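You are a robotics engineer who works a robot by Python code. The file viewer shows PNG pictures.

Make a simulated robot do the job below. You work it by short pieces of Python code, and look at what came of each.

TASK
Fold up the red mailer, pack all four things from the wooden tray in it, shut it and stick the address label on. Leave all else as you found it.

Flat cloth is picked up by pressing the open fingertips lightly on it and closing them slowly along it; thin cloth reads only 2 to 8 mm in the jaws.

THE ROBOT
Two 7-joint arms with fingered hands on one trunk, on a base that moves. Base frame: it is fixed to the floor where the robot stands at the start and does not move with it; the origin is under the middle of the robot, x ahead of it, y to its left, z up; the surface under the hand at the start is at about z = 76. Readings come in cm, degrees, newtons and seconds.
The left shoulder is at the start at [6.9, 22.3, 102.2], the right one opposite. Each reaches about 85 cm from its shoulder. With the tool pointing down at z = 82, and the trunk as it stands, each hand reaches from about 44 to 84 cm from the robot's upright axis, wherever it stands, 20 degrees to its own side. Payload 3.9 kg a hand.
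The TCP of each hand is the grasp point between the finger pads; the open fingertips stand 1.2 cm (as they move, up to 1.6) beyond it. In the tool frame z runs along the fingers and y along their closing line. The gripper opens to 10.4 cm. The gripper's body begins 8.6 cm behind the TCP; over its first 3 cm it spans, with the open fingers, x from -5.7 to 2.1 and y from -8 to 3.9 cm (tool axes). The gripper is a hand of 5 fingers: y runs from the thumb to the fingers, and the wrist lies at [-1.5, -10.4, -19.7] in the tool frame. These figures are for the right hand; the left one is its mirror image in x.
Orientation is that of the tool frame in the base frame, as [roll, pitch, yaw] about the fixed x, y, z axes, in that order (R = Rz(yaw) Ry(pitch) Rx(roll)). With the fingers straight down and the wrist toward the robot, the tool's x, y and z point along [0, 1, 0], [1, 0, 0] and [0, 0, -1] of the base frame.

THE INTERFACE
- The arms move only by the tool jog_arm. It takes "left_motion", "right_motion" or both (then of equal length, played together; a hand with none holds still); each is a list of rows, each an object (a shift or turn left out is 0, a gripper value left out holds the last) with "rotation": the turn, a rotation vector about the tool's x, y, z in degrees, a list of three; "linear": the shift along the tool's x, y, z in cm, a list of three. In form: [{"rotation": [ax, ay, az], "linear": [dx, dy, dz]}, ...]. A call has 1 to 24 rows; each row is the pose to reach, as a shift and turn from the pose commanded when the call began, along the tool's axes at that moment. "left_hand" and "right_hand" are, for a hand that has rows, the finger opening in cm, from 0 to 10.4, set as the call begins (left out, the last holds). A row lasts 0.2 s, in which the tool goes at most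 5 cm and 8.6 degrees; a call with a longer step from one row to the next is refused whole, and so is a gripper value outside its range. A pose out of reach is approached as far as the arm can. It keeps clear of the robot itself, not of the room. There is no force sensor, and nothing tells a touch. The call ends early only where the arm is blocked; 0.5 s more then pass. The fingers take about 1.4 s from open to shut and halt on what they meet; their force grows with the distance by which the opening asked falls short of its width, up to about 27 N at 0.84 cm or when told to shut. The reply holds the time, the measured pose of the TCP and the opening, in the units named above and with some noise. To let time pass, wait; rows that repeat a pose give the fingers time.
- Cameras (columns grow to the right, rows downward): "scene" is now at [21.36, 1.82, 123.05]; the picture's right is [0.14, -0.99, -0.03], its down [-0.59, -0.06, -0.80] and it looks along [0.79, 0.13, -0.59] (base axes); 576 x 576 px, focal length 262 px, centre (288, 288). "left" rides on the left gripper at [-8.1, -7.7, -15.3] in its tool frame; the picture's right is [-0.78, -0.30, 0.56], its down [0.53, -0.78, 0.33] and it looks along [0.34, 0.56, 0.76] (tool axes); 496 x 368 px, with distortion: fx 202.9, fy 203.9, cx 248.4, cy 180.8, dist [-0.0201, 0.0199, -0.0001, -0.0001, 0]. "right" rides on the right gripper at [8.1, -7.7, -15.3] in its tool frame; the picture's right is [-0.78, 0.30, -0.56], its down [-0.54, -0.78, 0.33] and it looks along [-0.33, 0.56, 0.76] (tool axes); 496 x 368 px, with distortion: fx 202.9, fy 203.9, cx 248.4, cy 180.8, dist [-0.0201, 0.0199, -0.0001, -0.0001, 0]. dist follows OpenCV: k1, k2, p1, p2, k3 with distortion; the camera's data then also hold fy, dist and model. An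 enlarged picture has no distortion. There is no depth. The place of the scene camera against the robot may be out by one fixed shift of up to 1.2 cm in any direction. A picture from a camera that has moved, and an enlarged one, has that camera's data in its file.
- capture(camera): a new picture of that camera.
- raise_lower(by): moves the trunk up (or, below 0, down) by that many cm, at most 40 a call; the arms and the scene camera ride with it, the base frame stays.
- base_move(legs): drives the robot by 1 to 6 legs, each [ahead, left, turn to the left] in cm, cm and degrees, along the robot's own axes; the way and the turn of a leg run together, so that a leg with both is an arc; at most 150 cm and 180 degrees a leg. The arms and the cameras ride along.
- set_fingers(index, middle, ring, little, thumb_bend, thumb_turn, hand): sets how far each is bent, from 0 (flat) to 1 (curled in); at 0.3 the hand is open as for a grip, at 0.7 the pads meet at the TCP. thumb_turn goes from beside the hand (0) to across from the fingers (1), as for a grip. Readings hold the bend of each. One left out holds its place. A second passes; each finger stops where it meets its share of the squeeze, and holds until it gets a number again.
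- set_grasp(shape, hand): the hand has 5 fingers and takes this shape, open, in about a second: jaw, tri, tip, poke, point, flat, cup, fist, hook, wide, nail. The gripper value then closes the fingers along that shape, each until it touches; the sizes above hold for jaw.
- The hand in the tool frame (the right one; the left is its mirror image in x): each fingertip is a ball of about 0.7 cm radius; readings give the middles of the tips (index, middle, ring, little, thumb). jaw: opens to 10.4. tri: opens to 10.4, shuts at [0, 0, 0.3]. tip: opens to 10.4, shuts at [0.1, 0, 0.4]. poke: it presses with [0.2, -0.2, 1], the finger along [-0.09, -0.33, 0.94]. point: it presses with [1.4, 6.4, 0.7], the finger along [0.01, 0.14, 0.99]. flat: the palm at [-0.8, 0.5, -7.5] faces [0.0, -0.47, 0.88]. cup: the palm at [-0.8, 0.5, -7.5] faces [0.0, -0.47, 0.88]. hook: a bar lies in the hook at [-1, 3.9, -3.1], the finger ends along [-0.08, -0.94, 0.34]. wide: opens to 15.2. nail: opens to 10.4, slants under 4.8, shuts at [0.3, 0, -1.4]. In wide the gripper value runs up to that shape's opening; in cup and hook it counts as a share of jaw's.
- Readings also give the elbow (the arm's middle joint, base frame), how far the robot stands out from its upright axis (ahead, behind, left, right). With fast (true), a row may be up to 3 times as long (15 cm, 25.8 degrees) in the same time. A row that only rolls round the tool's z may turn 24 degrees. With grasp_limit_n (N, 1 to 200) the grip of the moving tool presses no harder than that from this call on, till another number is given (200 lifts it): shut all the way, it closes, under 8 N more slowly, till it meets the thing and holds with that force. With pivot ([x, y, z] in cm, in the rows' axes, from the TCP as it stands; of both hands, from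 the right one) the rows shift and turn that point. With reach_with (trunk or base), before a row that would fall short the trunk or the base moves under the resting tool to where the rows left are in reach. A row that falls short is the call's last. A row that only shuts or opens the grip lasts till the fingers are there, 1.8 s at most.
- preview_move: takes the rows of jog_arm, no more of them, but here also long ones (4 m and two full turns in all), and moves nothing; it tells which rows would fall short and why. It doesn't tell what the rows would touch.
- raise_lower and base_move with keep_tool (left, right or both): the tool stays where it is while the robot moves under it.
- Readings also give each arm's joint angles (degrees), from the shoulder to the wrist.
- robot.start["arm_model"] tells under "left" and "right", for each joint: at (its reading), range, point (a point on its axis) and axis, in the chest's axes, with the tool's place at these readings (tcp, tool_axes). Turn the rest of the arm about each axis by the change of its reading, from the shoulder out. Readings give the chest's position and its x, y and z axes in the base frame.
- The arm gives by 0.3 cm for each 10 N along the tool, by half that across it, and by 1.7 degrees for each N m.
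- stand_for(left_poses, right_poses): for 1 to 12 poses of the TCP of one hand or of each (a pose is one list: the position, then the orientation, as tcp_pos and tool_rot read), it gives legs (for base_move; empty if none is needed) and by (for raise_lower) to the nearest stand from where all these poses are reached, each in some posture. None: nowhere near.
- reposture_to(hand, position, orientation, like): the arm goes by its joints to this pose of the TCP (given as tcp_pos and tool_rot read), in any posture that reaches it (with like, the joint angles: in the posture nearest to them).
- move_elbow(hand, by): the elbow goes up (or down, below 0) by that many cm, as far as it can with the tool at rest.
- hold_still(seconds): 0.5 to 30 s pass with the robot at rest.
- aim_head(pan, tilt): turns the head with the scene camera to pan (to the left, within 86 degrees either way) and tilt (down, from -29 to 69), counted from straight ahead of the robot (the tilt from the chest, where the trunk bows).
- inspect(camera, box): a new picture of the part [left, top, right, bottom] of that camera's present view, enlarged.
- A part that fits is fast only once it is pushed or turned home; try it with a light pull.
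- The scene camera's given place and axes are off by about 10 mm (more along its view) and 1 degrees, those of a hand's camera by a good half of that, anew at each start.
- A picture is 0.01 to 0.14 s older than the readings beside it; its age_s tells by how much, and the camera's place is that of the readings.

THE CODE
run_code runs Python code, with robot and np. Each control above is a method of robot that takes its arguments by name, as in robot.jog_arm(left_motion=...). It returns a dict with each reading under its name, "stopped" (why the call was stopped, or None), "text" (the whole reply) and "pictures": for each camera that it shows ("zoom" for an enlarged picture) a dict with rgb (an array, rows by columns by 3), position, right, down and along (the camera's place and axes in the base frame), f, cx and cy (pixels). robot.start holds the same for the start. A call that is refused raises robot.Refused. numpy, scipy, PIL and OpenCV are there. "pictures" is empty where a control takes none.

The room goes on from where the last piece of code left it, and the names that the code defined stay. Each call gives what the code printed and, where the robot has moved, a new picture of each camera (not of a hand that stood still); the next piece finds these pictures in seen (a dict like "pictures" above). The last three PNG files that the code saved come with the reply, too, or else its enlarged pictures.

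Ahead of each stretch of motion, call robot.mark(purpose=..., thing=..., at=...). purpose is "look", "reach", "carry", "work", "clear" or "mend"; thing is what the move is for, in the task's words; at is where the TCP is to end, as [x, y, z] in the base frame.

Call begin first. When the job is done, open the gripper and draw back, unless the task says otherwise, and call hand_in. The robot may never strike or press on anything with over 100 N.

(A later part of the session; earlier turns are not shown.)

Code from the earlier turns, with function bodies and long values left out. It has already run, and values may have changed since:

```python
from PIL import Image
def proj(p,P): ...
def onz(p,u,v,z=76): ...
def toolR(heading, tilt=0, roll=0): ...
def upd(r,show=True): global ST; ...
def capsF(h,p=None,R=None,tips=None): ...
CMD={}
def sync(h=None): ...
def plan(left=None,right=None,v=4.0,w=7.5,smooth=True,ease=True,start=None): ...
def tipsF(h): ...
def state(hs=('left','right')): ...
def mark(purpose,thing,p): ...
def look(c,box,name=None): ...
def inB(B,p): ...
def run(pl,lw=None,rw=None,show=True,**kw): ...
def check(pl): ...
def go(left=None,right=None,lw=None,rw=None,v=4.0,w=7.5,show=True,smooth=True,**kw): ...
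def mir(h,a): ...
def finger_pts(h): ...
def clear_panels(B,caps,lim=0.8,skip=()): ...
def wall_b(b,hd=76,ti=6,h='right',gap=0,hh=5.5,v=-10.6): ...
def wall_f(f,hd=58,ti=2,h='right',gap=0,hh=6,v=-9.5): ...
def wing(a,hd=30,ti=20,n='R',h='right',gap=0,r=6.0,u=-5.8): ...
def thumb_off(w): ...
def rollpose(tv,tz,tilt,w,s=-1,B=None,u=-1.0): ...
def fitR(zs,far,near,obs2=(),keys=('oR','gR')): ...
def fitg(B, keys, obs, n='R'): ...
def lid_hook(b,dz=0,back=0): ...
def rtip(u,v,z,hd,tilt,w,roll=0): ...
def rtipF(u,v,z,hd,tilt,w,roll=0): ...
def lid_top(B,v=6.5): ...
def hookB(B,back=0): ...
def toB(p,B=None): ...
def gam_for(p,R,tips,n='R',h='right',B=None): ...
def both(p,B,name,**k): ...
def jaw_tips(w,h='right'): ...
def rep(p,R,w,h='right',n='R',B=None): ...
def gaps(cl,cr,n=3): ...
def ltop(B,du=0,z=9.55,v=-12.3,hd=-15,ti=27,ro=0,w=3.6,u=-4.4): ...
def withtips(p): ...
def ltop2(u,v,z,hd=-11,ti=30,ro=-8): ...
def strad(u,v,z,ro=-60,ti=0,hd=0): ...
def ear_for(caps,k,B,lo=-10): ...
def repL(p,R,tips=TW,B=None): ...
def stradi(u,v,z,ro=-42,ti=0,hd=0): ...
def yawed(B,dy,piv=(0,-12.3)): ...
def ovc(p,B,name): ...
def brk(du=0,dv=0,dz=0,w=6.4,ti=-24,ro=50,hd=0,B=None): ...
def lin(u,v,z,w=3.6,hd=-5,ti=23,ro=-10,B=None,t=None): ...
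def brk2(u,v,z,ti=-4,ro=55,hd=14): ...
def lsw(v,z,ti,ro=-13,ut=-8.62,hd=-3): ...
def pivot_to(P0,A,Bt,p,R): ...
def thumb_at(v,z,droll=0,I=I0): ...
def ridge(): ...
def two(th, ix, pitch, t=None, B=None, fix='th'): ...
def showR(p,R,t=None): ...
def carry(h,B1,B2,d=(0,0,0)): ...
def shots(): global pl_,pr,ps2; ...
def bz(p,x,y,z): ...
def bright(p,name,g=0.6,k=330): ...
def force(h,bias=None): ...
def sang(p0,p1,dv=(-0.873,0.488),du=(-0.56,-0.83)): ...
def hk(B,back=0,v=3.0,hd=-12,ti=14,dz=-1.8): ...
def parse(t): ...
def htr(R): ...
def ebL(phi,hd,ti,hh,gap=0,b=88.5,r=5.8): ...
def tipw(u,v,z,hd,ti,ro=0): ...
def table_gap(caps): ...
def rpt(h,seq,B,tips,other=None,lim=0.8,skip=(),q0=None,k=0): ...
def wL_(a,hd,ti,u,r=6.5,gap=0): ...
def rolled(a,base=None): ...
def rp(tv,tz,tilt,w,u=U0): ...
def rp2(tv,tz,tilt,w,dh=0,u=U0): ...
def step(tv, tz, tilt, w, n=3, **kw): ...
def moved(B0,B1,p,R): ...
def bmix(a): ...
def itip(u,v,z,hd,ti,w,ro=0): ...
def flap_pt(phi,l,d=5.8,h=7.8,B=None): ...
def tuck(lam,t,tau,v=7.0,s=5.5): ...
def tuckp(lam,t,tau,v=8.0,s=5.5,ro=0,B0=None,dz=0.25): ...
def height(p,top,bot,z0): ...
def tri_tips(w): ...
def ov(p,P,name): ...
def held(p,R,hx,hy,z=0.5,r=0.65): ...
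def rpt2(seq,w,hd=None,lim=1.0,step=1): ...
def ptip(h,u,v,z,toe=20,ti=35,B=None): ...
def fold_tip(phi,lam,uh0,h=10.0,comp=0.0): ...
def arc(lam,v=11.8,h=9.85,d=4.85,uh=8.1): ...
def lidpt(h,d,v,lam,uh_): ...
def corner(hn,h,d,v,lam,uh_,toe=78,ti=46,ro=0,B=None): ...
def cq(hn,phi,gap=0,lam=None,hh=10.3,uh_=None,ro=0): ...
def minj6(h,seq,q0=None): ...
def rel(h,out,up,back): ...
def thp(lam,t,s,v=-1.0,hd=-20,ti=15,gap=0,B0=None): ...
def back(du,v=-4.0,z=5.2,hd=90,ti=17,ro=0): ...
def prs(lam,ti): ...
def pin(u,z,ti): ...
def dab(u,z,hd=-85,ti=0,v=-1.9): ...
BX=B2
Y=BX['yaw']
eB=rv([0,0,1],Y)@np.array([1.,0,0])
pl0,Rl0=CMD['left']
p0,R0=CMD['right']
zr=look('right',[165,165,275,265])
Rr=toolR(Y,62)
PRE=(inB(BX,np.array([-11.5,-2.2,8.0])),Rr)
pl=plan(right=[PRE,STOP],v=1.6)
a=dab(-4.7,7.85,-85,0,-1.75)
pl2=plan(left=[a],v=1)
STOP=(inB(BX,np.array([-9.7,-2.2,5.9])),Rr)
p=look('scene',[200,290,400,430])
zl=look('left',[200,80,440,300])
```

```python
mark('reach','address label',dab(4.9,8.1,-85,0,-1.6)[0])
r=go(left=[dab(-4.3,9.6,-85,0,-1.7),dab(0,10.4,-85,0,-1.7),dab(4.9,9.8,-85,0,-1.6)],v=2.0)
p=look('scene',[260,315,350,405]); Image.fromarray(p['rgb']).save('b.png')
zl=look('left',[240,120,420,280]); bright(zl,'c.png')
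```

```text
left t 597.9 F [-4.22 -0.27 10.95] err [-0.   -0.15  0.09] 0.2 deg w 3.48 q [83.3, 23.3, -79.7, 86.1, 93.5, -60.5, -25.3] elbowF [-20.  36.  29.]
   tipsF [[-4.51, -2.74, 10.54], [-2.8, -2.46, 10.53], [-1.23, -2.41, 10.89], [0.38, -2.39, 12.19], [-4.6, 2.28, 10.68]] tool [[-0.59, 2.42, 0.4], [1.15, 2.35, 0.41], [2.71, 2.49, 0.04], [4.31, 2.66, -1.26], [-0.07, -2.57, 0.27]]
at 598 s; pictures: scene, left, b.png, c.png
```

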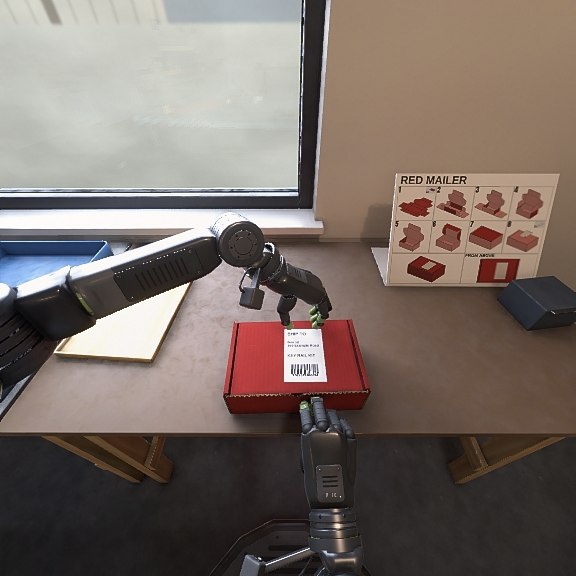

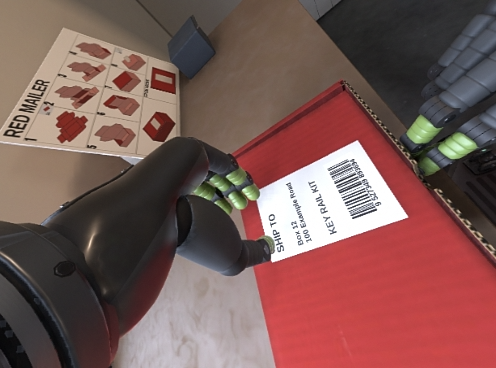

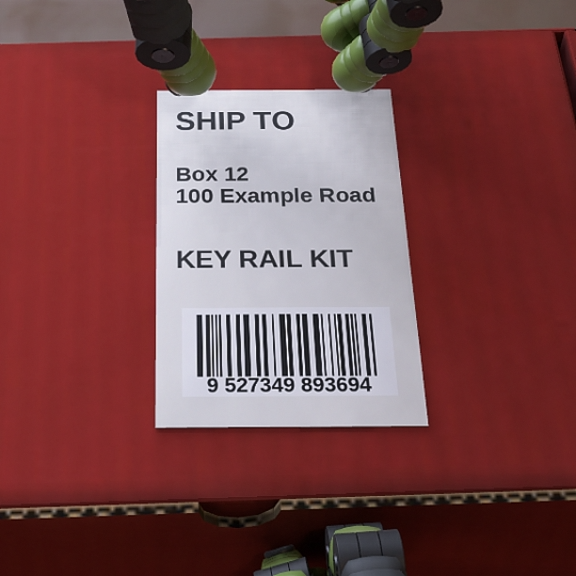

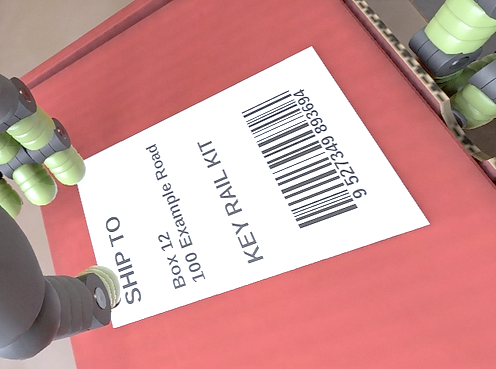

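```python
mark('work','address label',dab(-4.7,7.75,-85,0,-1.7)[0])
r=go(left=[dab(5.15,8.9,-85,0,-1.6),dab(5.15,7.95,-85,0,-1.6)],v=0.8,show=False); print([toB(t).round(2) for t in tipsF('left')])
r=go(left=[dab(2.5,7.93,-85,0,-1.65),dab(-4.7,7.72,-85,0,-1.7)],lw=0.9,v=0.7)
print([toB(t).round(2) for t in tipsF('left')])
p=look('scene',[200,290,400,430]); both(p,BX,'b.png')
zl=look('left',[160,100,400,320]); bright(zl,'c.png')
```

```text
[array([ 4.66, -4.31,  9.19]), array([ 6.38, -4.08,  9.18]), array([ 7.95, -4.08,  9.55]), array([ 9.56, -4.11, 10.85]), array([4.72, 0.71, 9.33])]
left t 603.0 F [-13.92  -0.72   9.06] err [-0.11 -0.17  0.28] 0.1 deg w 1.12 q [81.8, 29.6, -84.6, 108.5, 81.9, -55.4, -6.1] elbowF [-22.  39.  28.]
   tipsF [[-14.4, -1.99, 8.83], [-12.56, -1.78, 8.68], [-11.1, -1.54, 8.99], [-9.57, -1.64, 10.28], [-13.94, 0.44, 8.85]] tool [[-0.63, 1.2, 0.22], [1.22, 1.22, 0.38], [2.7, 1.16, 0.07], [4.2, 1.45, -1.22], [0.12, -1.16, 0.21]]
[array([-5.34, -3.12,  8.83]), array([-3.49, -2.98,  8.68]), array([-2.02, -2.78,  8.99]), array([-0.51, -2.94, 10.28]), array([-4.8 , -0.7 ,  8.85])]
at 603 s; pictures: scene, left, b.png, c.png
```

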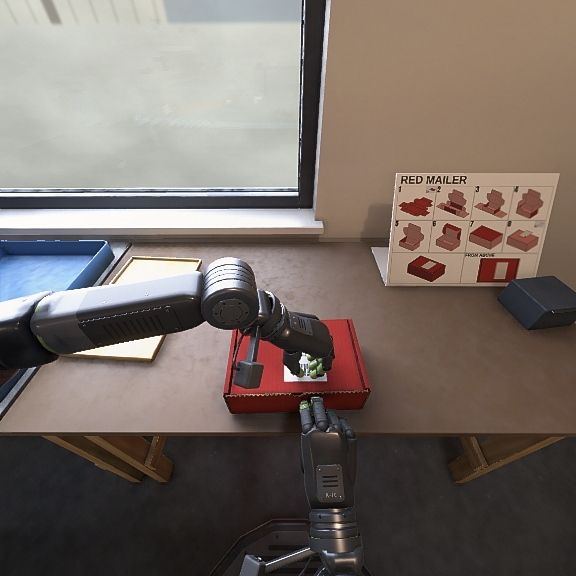

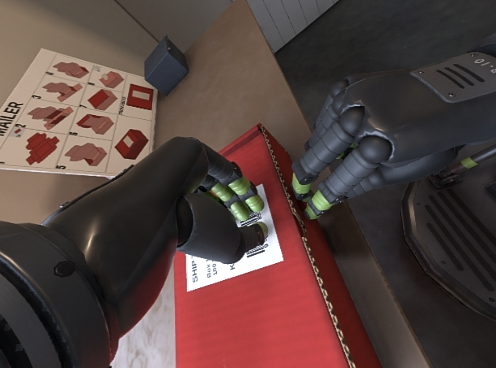

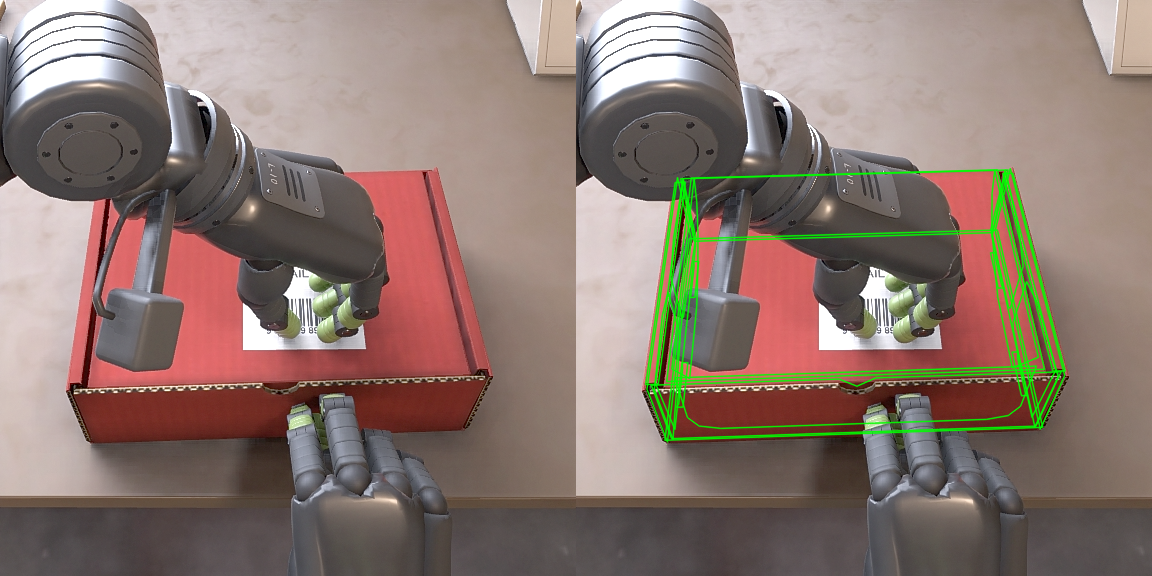

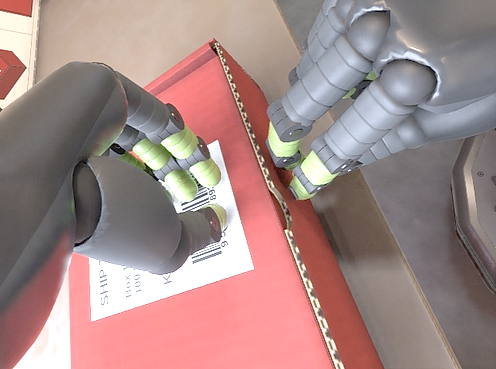

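```python
pl0,Rl0=CMD['left']
a=(inB(BX,np.array([-1.5,8.3,10.6])),toolR(Y-85,0))
mark('reach','address label',a[0])
r=go(left=[(pl0+[0,0,1.5],Rl0),a],v=2.2,show=False)
r=robot.set_grasp(shape='flat',hand='left'); upd(r,False); state(['left'])
print([toB(t).round(2) for t in tipsF('left')])
pA=look('scene',[260,315,350,405]); Image.fromarray(pA['rgb']).save('b.png')
```

```text
left t 606.7 F [-10.94   9.28  10.56] err [ 0.02 -0.27 -0.04] 0.1 deg w 9.59 q [81.2, 43.7, -80.1, 107.8, 94.5, -58.7, -23.9] elbowF [-26.  46.  29.]
   tipsF [[-10.87, -0.19, 12.71], [-8.62, -0.55, 11.96], [-6.67, 0.63, 12.3], [-4.53, 2.95, 13.65], [-14.73, 3.44, 15.06]] tool [[-1.1, 9.41, -2.17], [1.09, 10.04, -1.42], [3.17, 9.11, -1.76], [5.58, 7.07, -3.11], [-4.48, 5.32, -4.51]]
[array([-1.75, -1.44, 12.71]), array([ 0.49, -1.88, 11.96]), array([ 2.48, -0.76, 12.3 ]), array([ 4.7 ,  1.48, 13.65]), array([-5.48,  2.32, 15.06])]
at 607 s; pictures: scene, left, b.png
```

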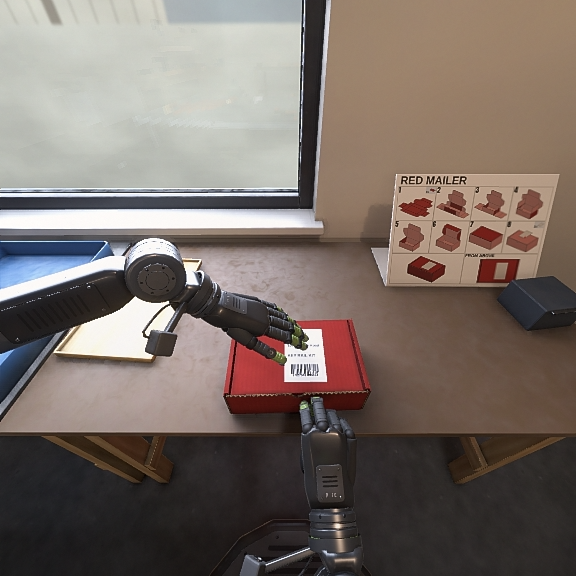

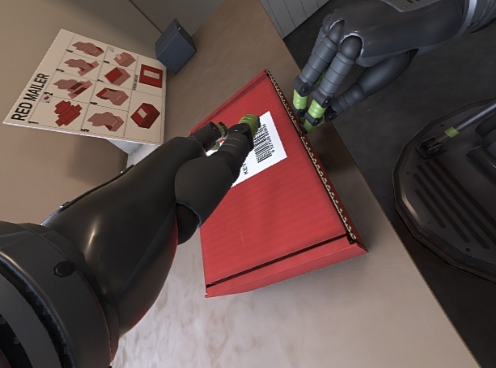

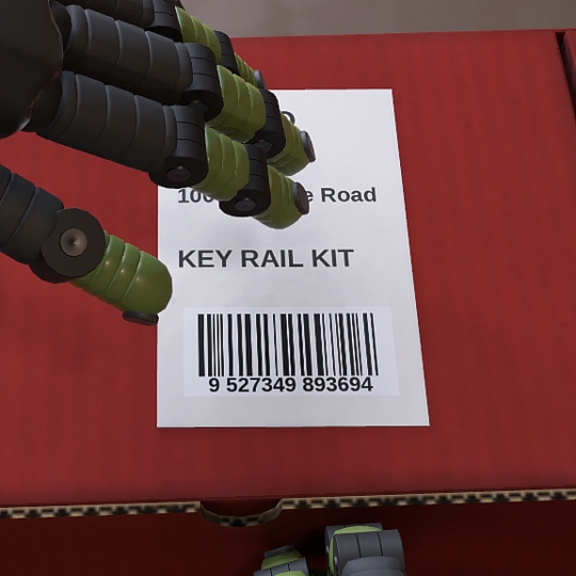

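```python
pl0,Rl0=CMD['left']
mark('work','address label',pl0+[0,0,-3.45]-1.0*eB)
r=go(left=[(pl0+[0,0,-3.45],Rl0)],v=1.0); print([toB(t).round(2) for t in tipsF('left')])
pB=look('scene',[260,315,350,405]); Image.fromarray(pB['rgb']).save('a.png')
r=go(left=[(pl0+[0,0,-3.45]-1.1*eB,Rl0)],v=0.4); print([toB(t).round(2) for t in tipsF('left')])
pC=look('scene',[260,315,350,405]); Image.fromarray(pC['rgb']).save('b.png')
```

```text
left t 608.3 F [-11.13   9.38   7.23] err [-0.18 -0.17  0.08] 0.1 deg w 0.01 q [78.4, 43.8, -82.7, 106.8, 92.1, -55.0, -25.7] elbowF [-27.  45.  28.]
   tipsF [[-11.06, -0.25, 9.6], [-8.7, -1.08, 9.24], [-6.67, 0.18, 9.61], [-4.74, 2.51, 10.85], [-14.41, 3.38, 11.91]] tool [[-1.12, 9.56, -2.39], [1.12, 10.68, -2.03], [3.29, 9.68, -2.4], [5.49, 7.6, -3.64], [-3.99, 5.54, -4.69]]
[array([-1.94, -1.49,  9.6 ]), array([ 0.39, -2.41,  9.24]), array([ 2.46, -1.22,  9.61]), array([ 4.46,  1.05, 10.85]), array([-5.16,  2.25, 11.91])]
left t 609.2 F [-12.12   9.41   7.12] err [-0.07 -0.11 -0.03] 0.1 deg w 0.01 q [78.1, 44.6, -82.9, 109.4, 90.7, -54.6, -23.6] elbowF [-27.  46.  28.]
   tipsF [[-12.05, -0.22, 9.49], [-9.69, -1.05, 9.13], [-7.66, 0.21, 9.5], [-5.73, 2.54, 10.74], [-15.4, 3.41, 11.8]] tool [[-1.12, 9.56, -2.39], [1.12, 10.68, -2.03], [3.29, 9.68, -2.4], [5.49, 7.6, -3.64], [-3.99, 5.54, -4.69]]
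[array([-2.93, -1.43,  9.49]), array([-0.6 , -2.34,  9.13]), array([ 1.47, -1.16,  9.5 ]), array([ 3.48,  1.11, 10.74]), array([-6.15,  2.31, 11.8 ])]
at 609 s; pictures: scene, left, a.png, b.png
```

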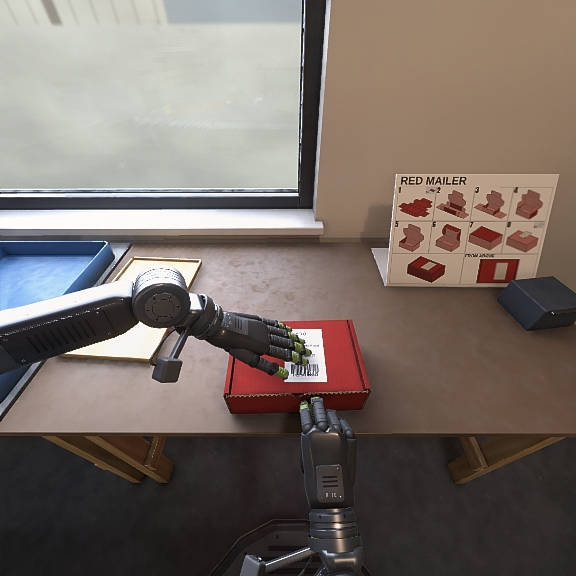

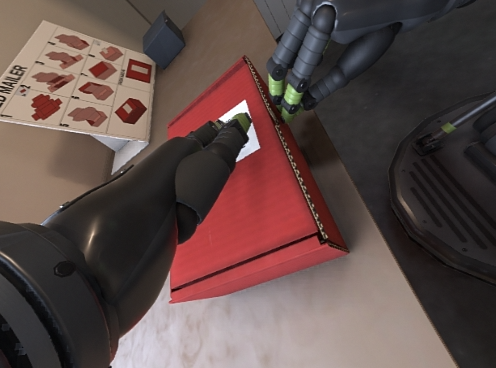

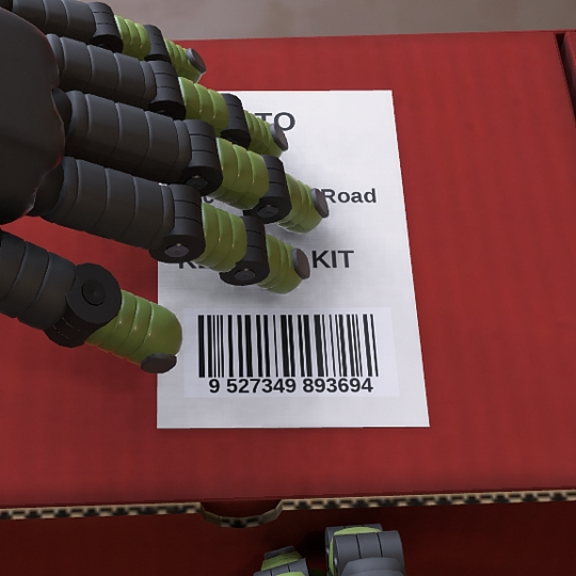

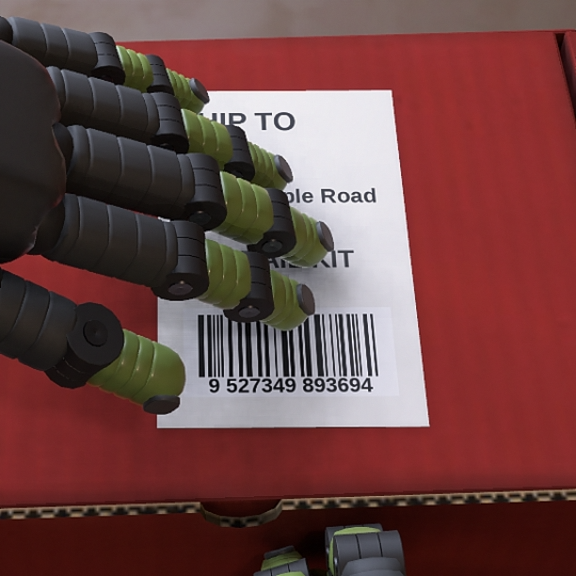

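```python
pl0,Rl0=CMD['left']
r=go(left=[(pl0+[0,0,-0.65],Rl0)],v=0.4); print([toB(t).round(2) for t in tipsF('left')])
r=go(left=[(pl0+[0,0,-0.68]-1.1*eB,Rl0)],v=0.4); print([toB(t).round(2) for t in tipsF('left')]); state(['right'])
pC=look('scene',[260,315,350,405]); Image.fromarray(pC['rgb']).save('b.png')
```

```text
left t 610.1 F [-12.08   9.37   6.5 ] err [-0.02 -0.14 -0.  ] 0.3 deg w 0.01 q [77.2, 44.6, -83.0, 109.0, 90.3, -53.8, -24.2] elbowF [-27.  46.  27.]
   tipsF [[-12.01, -0.24, 8.94], [-9.63, -1.05, 8.62], [-7.61, 0.19, 8.94], [-5.69, 2.53, 10.17], [-15.35, 3.41, 11.22]] tool [[-1.12, 9.56, -2.39], [1.14, 10.66, -2.07], [3.29, 9.68, -2.4], [5.49, 7.6, -3.64], [-3.99, 5.54, -4.69]]
[array([-2.89, -1.45,  8.94]), array([-0.54, -2.35,  8.62]), array([ 1.52, -1.18,  8.94]), array([ 3.52,  1.1 , 10.17]), array([-6.1 ,  2.31, 11.22])]
left t 611.3 F [-13.27   9.44   6.61] err [-0.12 -0.04  0.14] 0.4 deg w 0.01 q [77.1, 45.5, -83.2, 111.5, 88.9, -53.6, -22.0] elbowF [-27.  47.  27.]
   tipsF [[-13.18, -0.17, 9.05], [-10.8, -0.91, 8.71], [-8.79, 0.26, 9.05], [-6.87, 2.6, 10.28], [-16.53, 3.47, 11.33]] tool [[-1.12, 9.56, -2.39], [1.15, 10.59, -2.05], [3.29, 9.68, -2.4], [5.49, 7.6, -3.64], [-3.99, 5.54, -4.69]]
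[array([-4.06, -1.35,  9.05]), array([-1.71, -2.17,  8.71]), array([ 0.34, -1.06,  9.05]), array([ 2.34,  1.21, 10.28]), array([-7.28,  2.41, 11.33])]
right t 611.3 F [-18.71  -0.99   5.78] err [ 0.08  0.24 -0.12] 0.0 deg w 0.0 q [-2.8, 22.1, -62.2, 120.5, -93.7, -62.1, 86.7] elbowF [-54. -31.   4.]
   tipsF [[-18.32, -0.18, 5.88], [-18.26, -1.98, 5.81], [-24.72, -3.7, 8.38], [-25.15, -4.94, 8.76], [-18.59, -0.95, 5.46]] tool [[0.79, 0.29, 0.32], [-1.01, 0.23, 0.35], [-2.5, -0.56, -6.61], [-3.73, -0.45, -7.2], [0.03, -0.22, 0.25]]
at 611 s; pictures: scene, left, b.png
```

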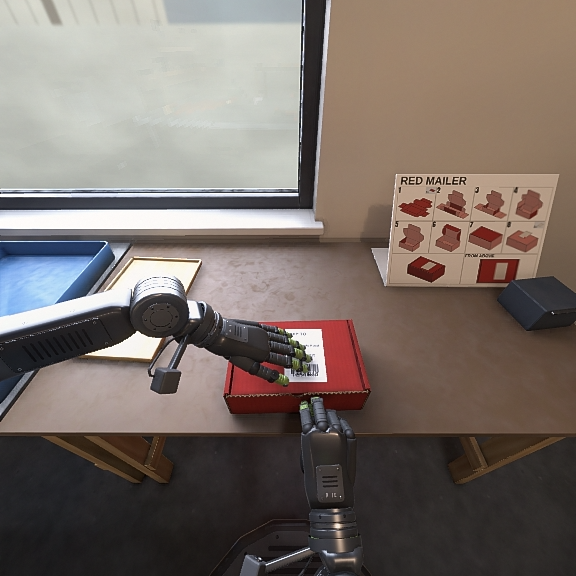

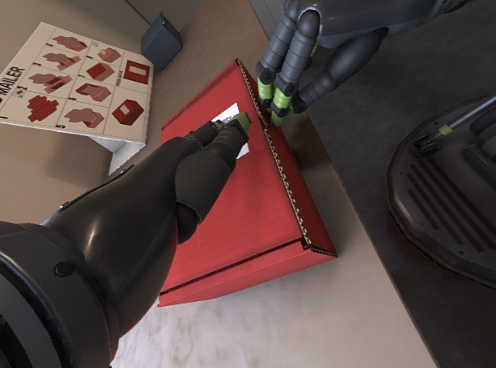

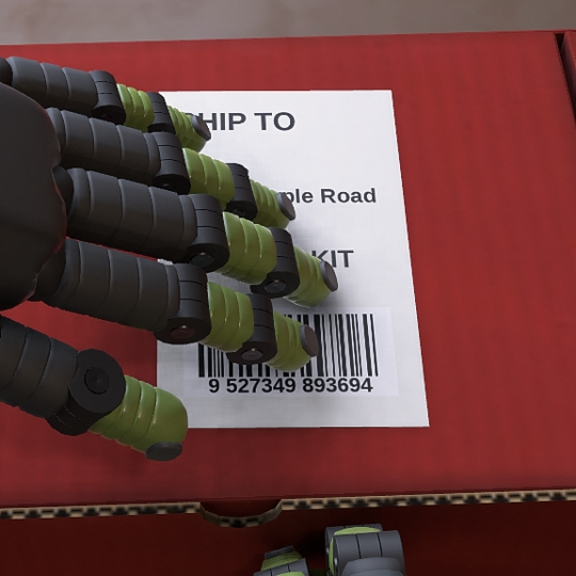

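```python
pl0,Rl0=CMD['left']
r=go(left=[(pl0+[0,0,-0.45],Rl0),(pl0+[0,0,-0.5]-1.2*eB,Rl0)],v=0.4,smooth=False); print([toB(t).round(2) for t in tipsF('left')]); state(['right'])
pD=look('scene',[260,315,350,405]); Image.fromarray(pD['rgb']).save('b.png')
```

```text
left t 613.2 F [-14.25   9.24   6.22] err [ 0.11 -0.19  0.25] 1.1 deg w 0.01 q [75.9, 46.6, -83.4, 114.1, 86.8, -52.1, -20.1] elbowF [-28.  47.  27.]
   tipsF [[-14.12, -0.34, 8.77], [-11.75, -1.26, 8.55], [-9.72, -0.02, 8.83], [-7.83, 2.49, 10.0], [-17.5, 3.31, 10.99]] tool [[-1.12, 9.56, -2.39], [1.11, 10.78, -2.14], [3.28, 9.82, -2.44], [5.49, 7.6, -3.64], [-3.99, 5.54, -4.69]]
[array([-5.  , -1.48,  8.77]), array([-2.67, -2.48,  8.55]), array([-0.6 , -1.31,  8.83]), array([ 1.38,  1.13, 10.  ]), array([-8.25,  2.29, 10.99])]
right t 613.2 F [-18.72  -0.98   5.78] err [ 0.07  0.25 -0.12] 0.1 deg w 0.0 q [-2.8, 22.1, -62.2, 120.5, -93.7, -62.1, 86.7] elbowF [-54. -31.   4.]
   tipsF [[-18.33, -0.17, 5.88], [-18.27, -1.97, 5.81], [-24.73, -3.7, 8.38], [-25.15, -4.94, 8.76], [-18.61, -0.94, 5.46]] tool [[0.79, 0.29, 0.32], [-1.01, 0.23, 0.35], [-2.5, -0.56, -6.61], [-3.73, -0.45, -7.2], [0.03, -0.22, 0.25]]
at 613 s; pictures: scene, left, b.png
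```

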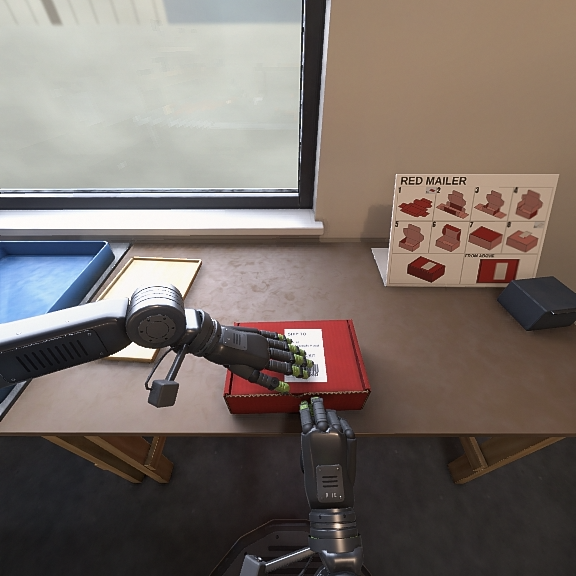

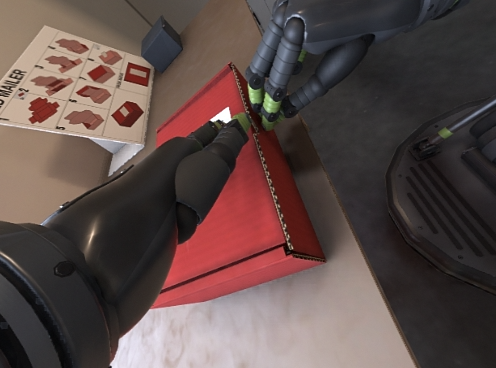

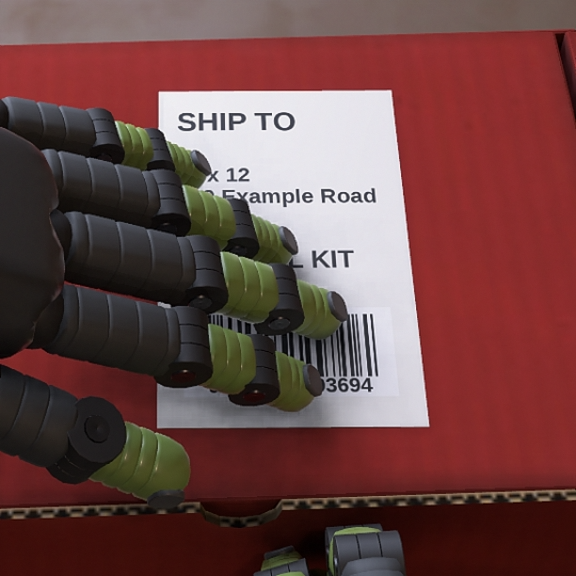

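```python
pl0,Rl0=CMD['left']; p0,R0=CMD['right']
L1=[(pl0+[0,0,3.0],Rl0),(pl0+[0,4,7.5],Rl0)]; L2=[(np.array([-12,30,20.]),toolR(-65,12))]
R1=[(p0-2.0*eB+[0,0,1.0],R0),(np.array([-20.5,-5,12.5]),toolR(12,62))]; R2=[(np.array([-18,-15,14.]),toolR(35,58)),(np.array([-14,-27,18.]),toolR(48,42))]
pa=plan(left=L1,right=R1,v=2.5,w=6); pb=plan(left=L2,right=R2,v=3.5,w=6.5,start={h:pa[h][-1] for h in pa})
for h in ('left','right'): print(h,minj6(h,pa[h]+pb[h]))
for a,b in list(zip(pa['left'],pa['right']))+list(zip(pb['left'],pb['right'])):
    ca=capsF('left',*a); cb=capsF('right',*b,tri_tips(0) if any(b is x for x in pa['right']) else tri_tips(10.4)); print(gaps(ca,cb,1)[0][0],clear_panels(BX,ca,1),clear_panels(BX,cb,1),table_gap(cb))
```

```text
left (np.float64(-54.0), np.float64(4.0), array([ 80.,  81., -69., 111., 121., -58., -43.]), np.float64(0.01), array([-44.,  57.,  34.]), np.float64(117.0))
right (np.float64(-36.0), np.float64(28.0), array([-31., 140., -26., 129., -88., -71., 170.]), np.float64(4.88), array([-34., -42.,  53.]), np.float64(142.0))
4.1 {'l': (0.4, 9)} {} (4.6, 17)
5.1 {} {} (5.9, 17)
5.5 {} {} (7.6, 17)
6.4 {} {} (9.1, 17)
7.7 {} {} (10.2, 17)
8.5 {} {} (10.9, 17)
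8.7 {} {} (6.6, 17)
12.5 {} {} (6.8, 17)
16.3 {} {} (7.2, 17)
20.3 {} {} (7.6, 17)
24.5 {} {} (8.2, 17)
28.8 {} {} (9.1, 17)
33.2 {} {} (10.2, 17)
37.5 {} {} (11.4, 17)
41.0 {} {} (12.4, 17)
43.0 {} {} (13.0, 17)
at 613 s; pictures: none, as the robot has not moved
```

```python
L1=[(pl0+[0,0,3.0],Rl0),(pl0+[0,5,8.5],Rl0),(np.array([-13,24,19.]),toolR(-72,8))]
R1=[(p0-2.0*eB+[0,0,1.2],R0),(np.array([-21,-1.5,13.]),toolR(-3,62))]
pa=plan(left=L1,right=R1,v=3,w=6)
for h in ('left','right'): print(h,minj6(h,pa[h]))
mark('clear','red mailer',R1[-1][0]-[12,0,0])
check(pa); r=run(pa)
r=robot.base_move(legs=[[-12,0,0]]); upd(r,False); print(r['stopped'],ST['robot x, y, heading']); sync()
r=run({'left':[CMD['left']],'right':[CMD['right']]},lw=10.4,rw=10.4)
```

```text
left (np.float64(-54.0), np.float64(4.0), array([ 82.,  73., -70., 115., 114., -60., -36.]), np.float64(0.02), array([-39.,  55.,  33.]), np.float64(118.0))
right (np.float64(-62.0), np.float64(2.0), array([ -6.,  16., -63., 132., -93., -65.,  70.]), np.float64(0.02), array([-56., -28.,   3.]), np.float64(132.0))
left t 616.4 F [-13.08  23.88  19.07] err [-0.08 -0.12  0.07] 0.3 deg w 0.01 q [81.4, 72.8, -68.9, 115.8, 113.6, -59.7, -34.7] elbowF [-39.  55.  33.]
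   tipsF [[-11.31, 14.87, 22.81], [-8.87, 14.55, 22.37], [-7.05, 16.0, 22.9], [-5.69, 18.94, 23.76], [-15.38, 18.08, 24.51]] tool [[-1.12, 9.56, -2.39], [1.1, 10.55, -1.8], [3.28, 9.82, -2.44], [5.49, 7.6, -3.64], [-3.99, 5.54, -4.69]]
right t 616.4 F [-21.    -1.39  12.93] err [ 0.    0.11 -0.07] 0.3 deg w 0.0 q [-4.8, 17.1, -65.0, 132.3, -92.6, -66.6, 69.0] elbowF [-55. -28.   3.]
   tipsF [[-20.54, -0.62, 13.03], [-20.64, -2.42, 12.97], [-27.22, -3.54, 15.56], [-27.75, -4.74, 15.94], [-20.88, -1.37, 12.61]] tool [[0.79, 0.29, 0.32], [-1.01, 0.23, 0.35], [-2.5, -0.56, -6.61], [-3.73, -0.45, -7.2], [0.03, -0.22, 0.25]]
None [0.03, 55.14, -6.5]
left t 620.0 F [-24.99  23.75  19.11] err [ 0.05 -0.14 -0.13] 0.1 deg w 0.01 q [81.4, 72.8, -69.0, 115.8, 113.6, -59.7, -34.7] elbowF [-51.  55.  33.]
   tipsF [[-23.23, 14.73, 22.85], [-20.78, 14.41, 22.41], [-18.97, 15.86, 22.94], [-17.6, 18.8, 23.8], [-27.29, 17.94, 24.55]] tool [[-1.12, 9.56, -2.39], [1.1, 10.55, -1.8], [3.28, 9.82, -2.44], [5.49, 7.6, -3.64], [-3.99, 5.54, -4.69]]
right t 620.0 F [-32.79  -1.43  12.93] err [ 0.09  0.05 -0.06] 0.0 deg w 10.36 q [-2.2, 18.2, -67.2, 132.2, -91.5, -69.6, 69.0] elbowF [-66. -28.   3.]
   tipsF [[-29.67, -0.64, 17.94], [-29.67, -2.5, 17.92], [-38.2, -3.67, 14.91], [-38.77, -4.6, 15.2], [-35.42, -1.41, 7.54]] tool [[0.93, 5.88, 0.35], [-0.93, 5.9, 0.45], [-2.53, -0.74, -5.59], [-3.49, -0.74, -6.18], [-0.1, -5.99, 0.22]]
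at 620 s; pictures: scene, right, left
```

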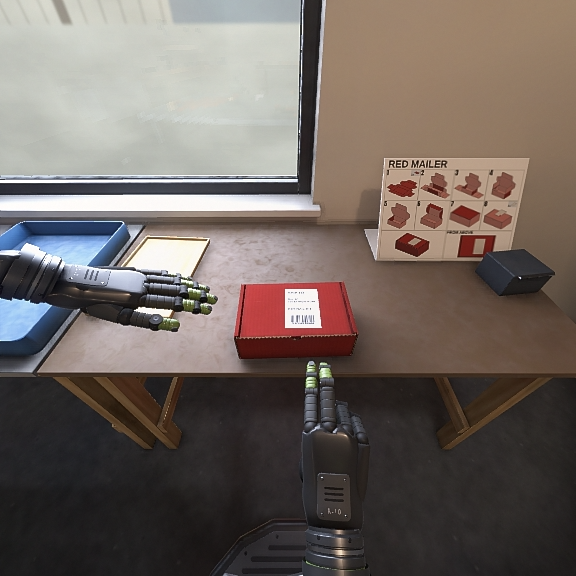

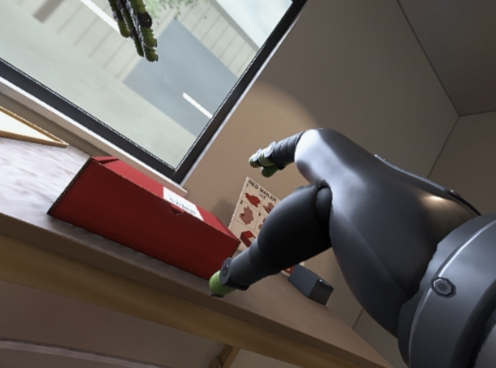

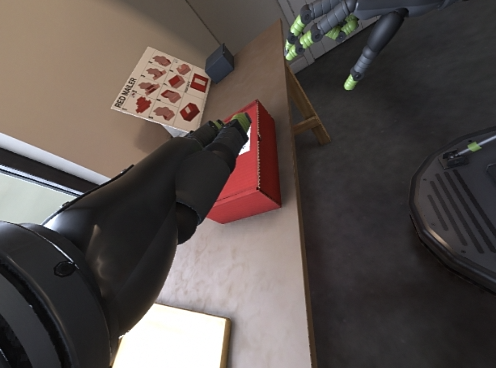

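```python
r=robot.set_grasp(shape='jaw',hand='left'); upd(r,False); state(['left','right'])
p=look('scene',[220,250,370,380]); bright(p,'a.png')
zr=look('right',[35,130,255,295]); bright(zr,'b.png')
pd2=look('scene',[460,225,570,315]); bright(pd2,'c.png')
print('dispenser foot',onz(pd2,*proj(pd2,np.array([2.21,-56.28,-0.06]))[0],-0.06).round(1),proj(pd2,np.array([2.21,-56.28,-0.06]))[0].round())
```

```text
left t 620.9 F [-24.99  23.76  19.11] err [ 0.04 -0.13 -0.13] 0.1 deg w 10.01 q [81.3, 72.8, -69.0, 115.8, 113.6, -59.7, -34.8] elbowF [-51.  55.  33.]
   tipsF [[-23.64, 17.52, 19.9], [-22.0, 17.82, 19.67], [-20.3, 18.44, 20.35], [-19.13, 19.9, 22.09], [-27.56, 28.14, 18.02]] tool [[-0.65, 6.4, 0.13], [1.0, 6.58, 0.39], [2.81, 6.62, -0.29], [4.38, 5.86, -2.16], [-1.08, -5.07, 0.36]]
right t 620.9 F [-32.8   -1.42  12.93] err [ 0.09  0.06 -0.06] 0.0 deg w 10.33 q [-2.2, 18.1, -67.2, 132.2, -91.5, -69.6, 69.0] elbowF [-66. -28.   3.]
   tipsF [[-29.75, -0.62, 17.94], [-29.67, -2.49, 17.92], [-38.2, -3.66, 14.91], [-38.77, -4.59, 15.2], [-35.42, -1.4, 7.54]] tool [[0.94, 5.84, 0.28], [-0.93, 5.9, 0.45], [-2.53, -0.74, -5.59], [-3.49, -0.74, -6.18], [-0.1, -5.99, 0.22]]
dispenser foot [  2.2 -56.3  -0.1] [210. 425.]
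at 621 s; pictures: scene, left, a.png, b.png, c.png
```

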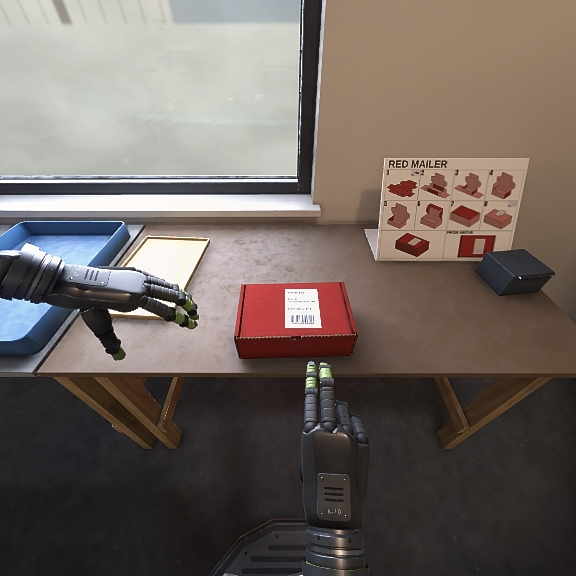

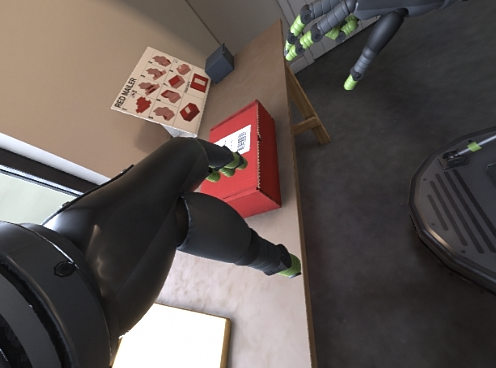

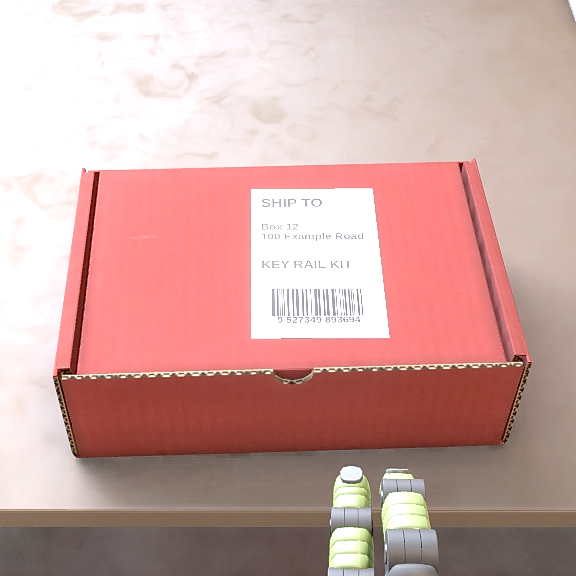

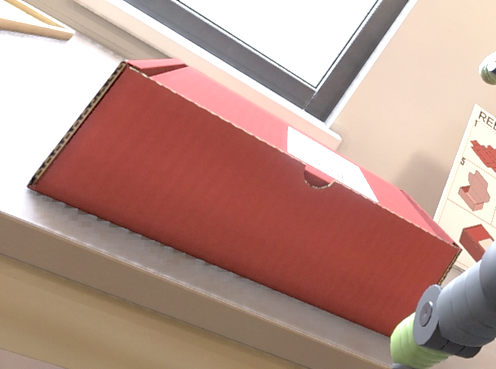

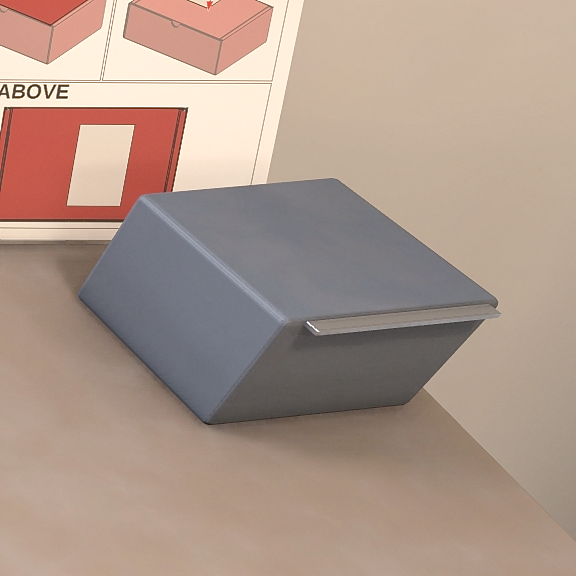

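Request:
hand_in()

```text
Handed in.
```

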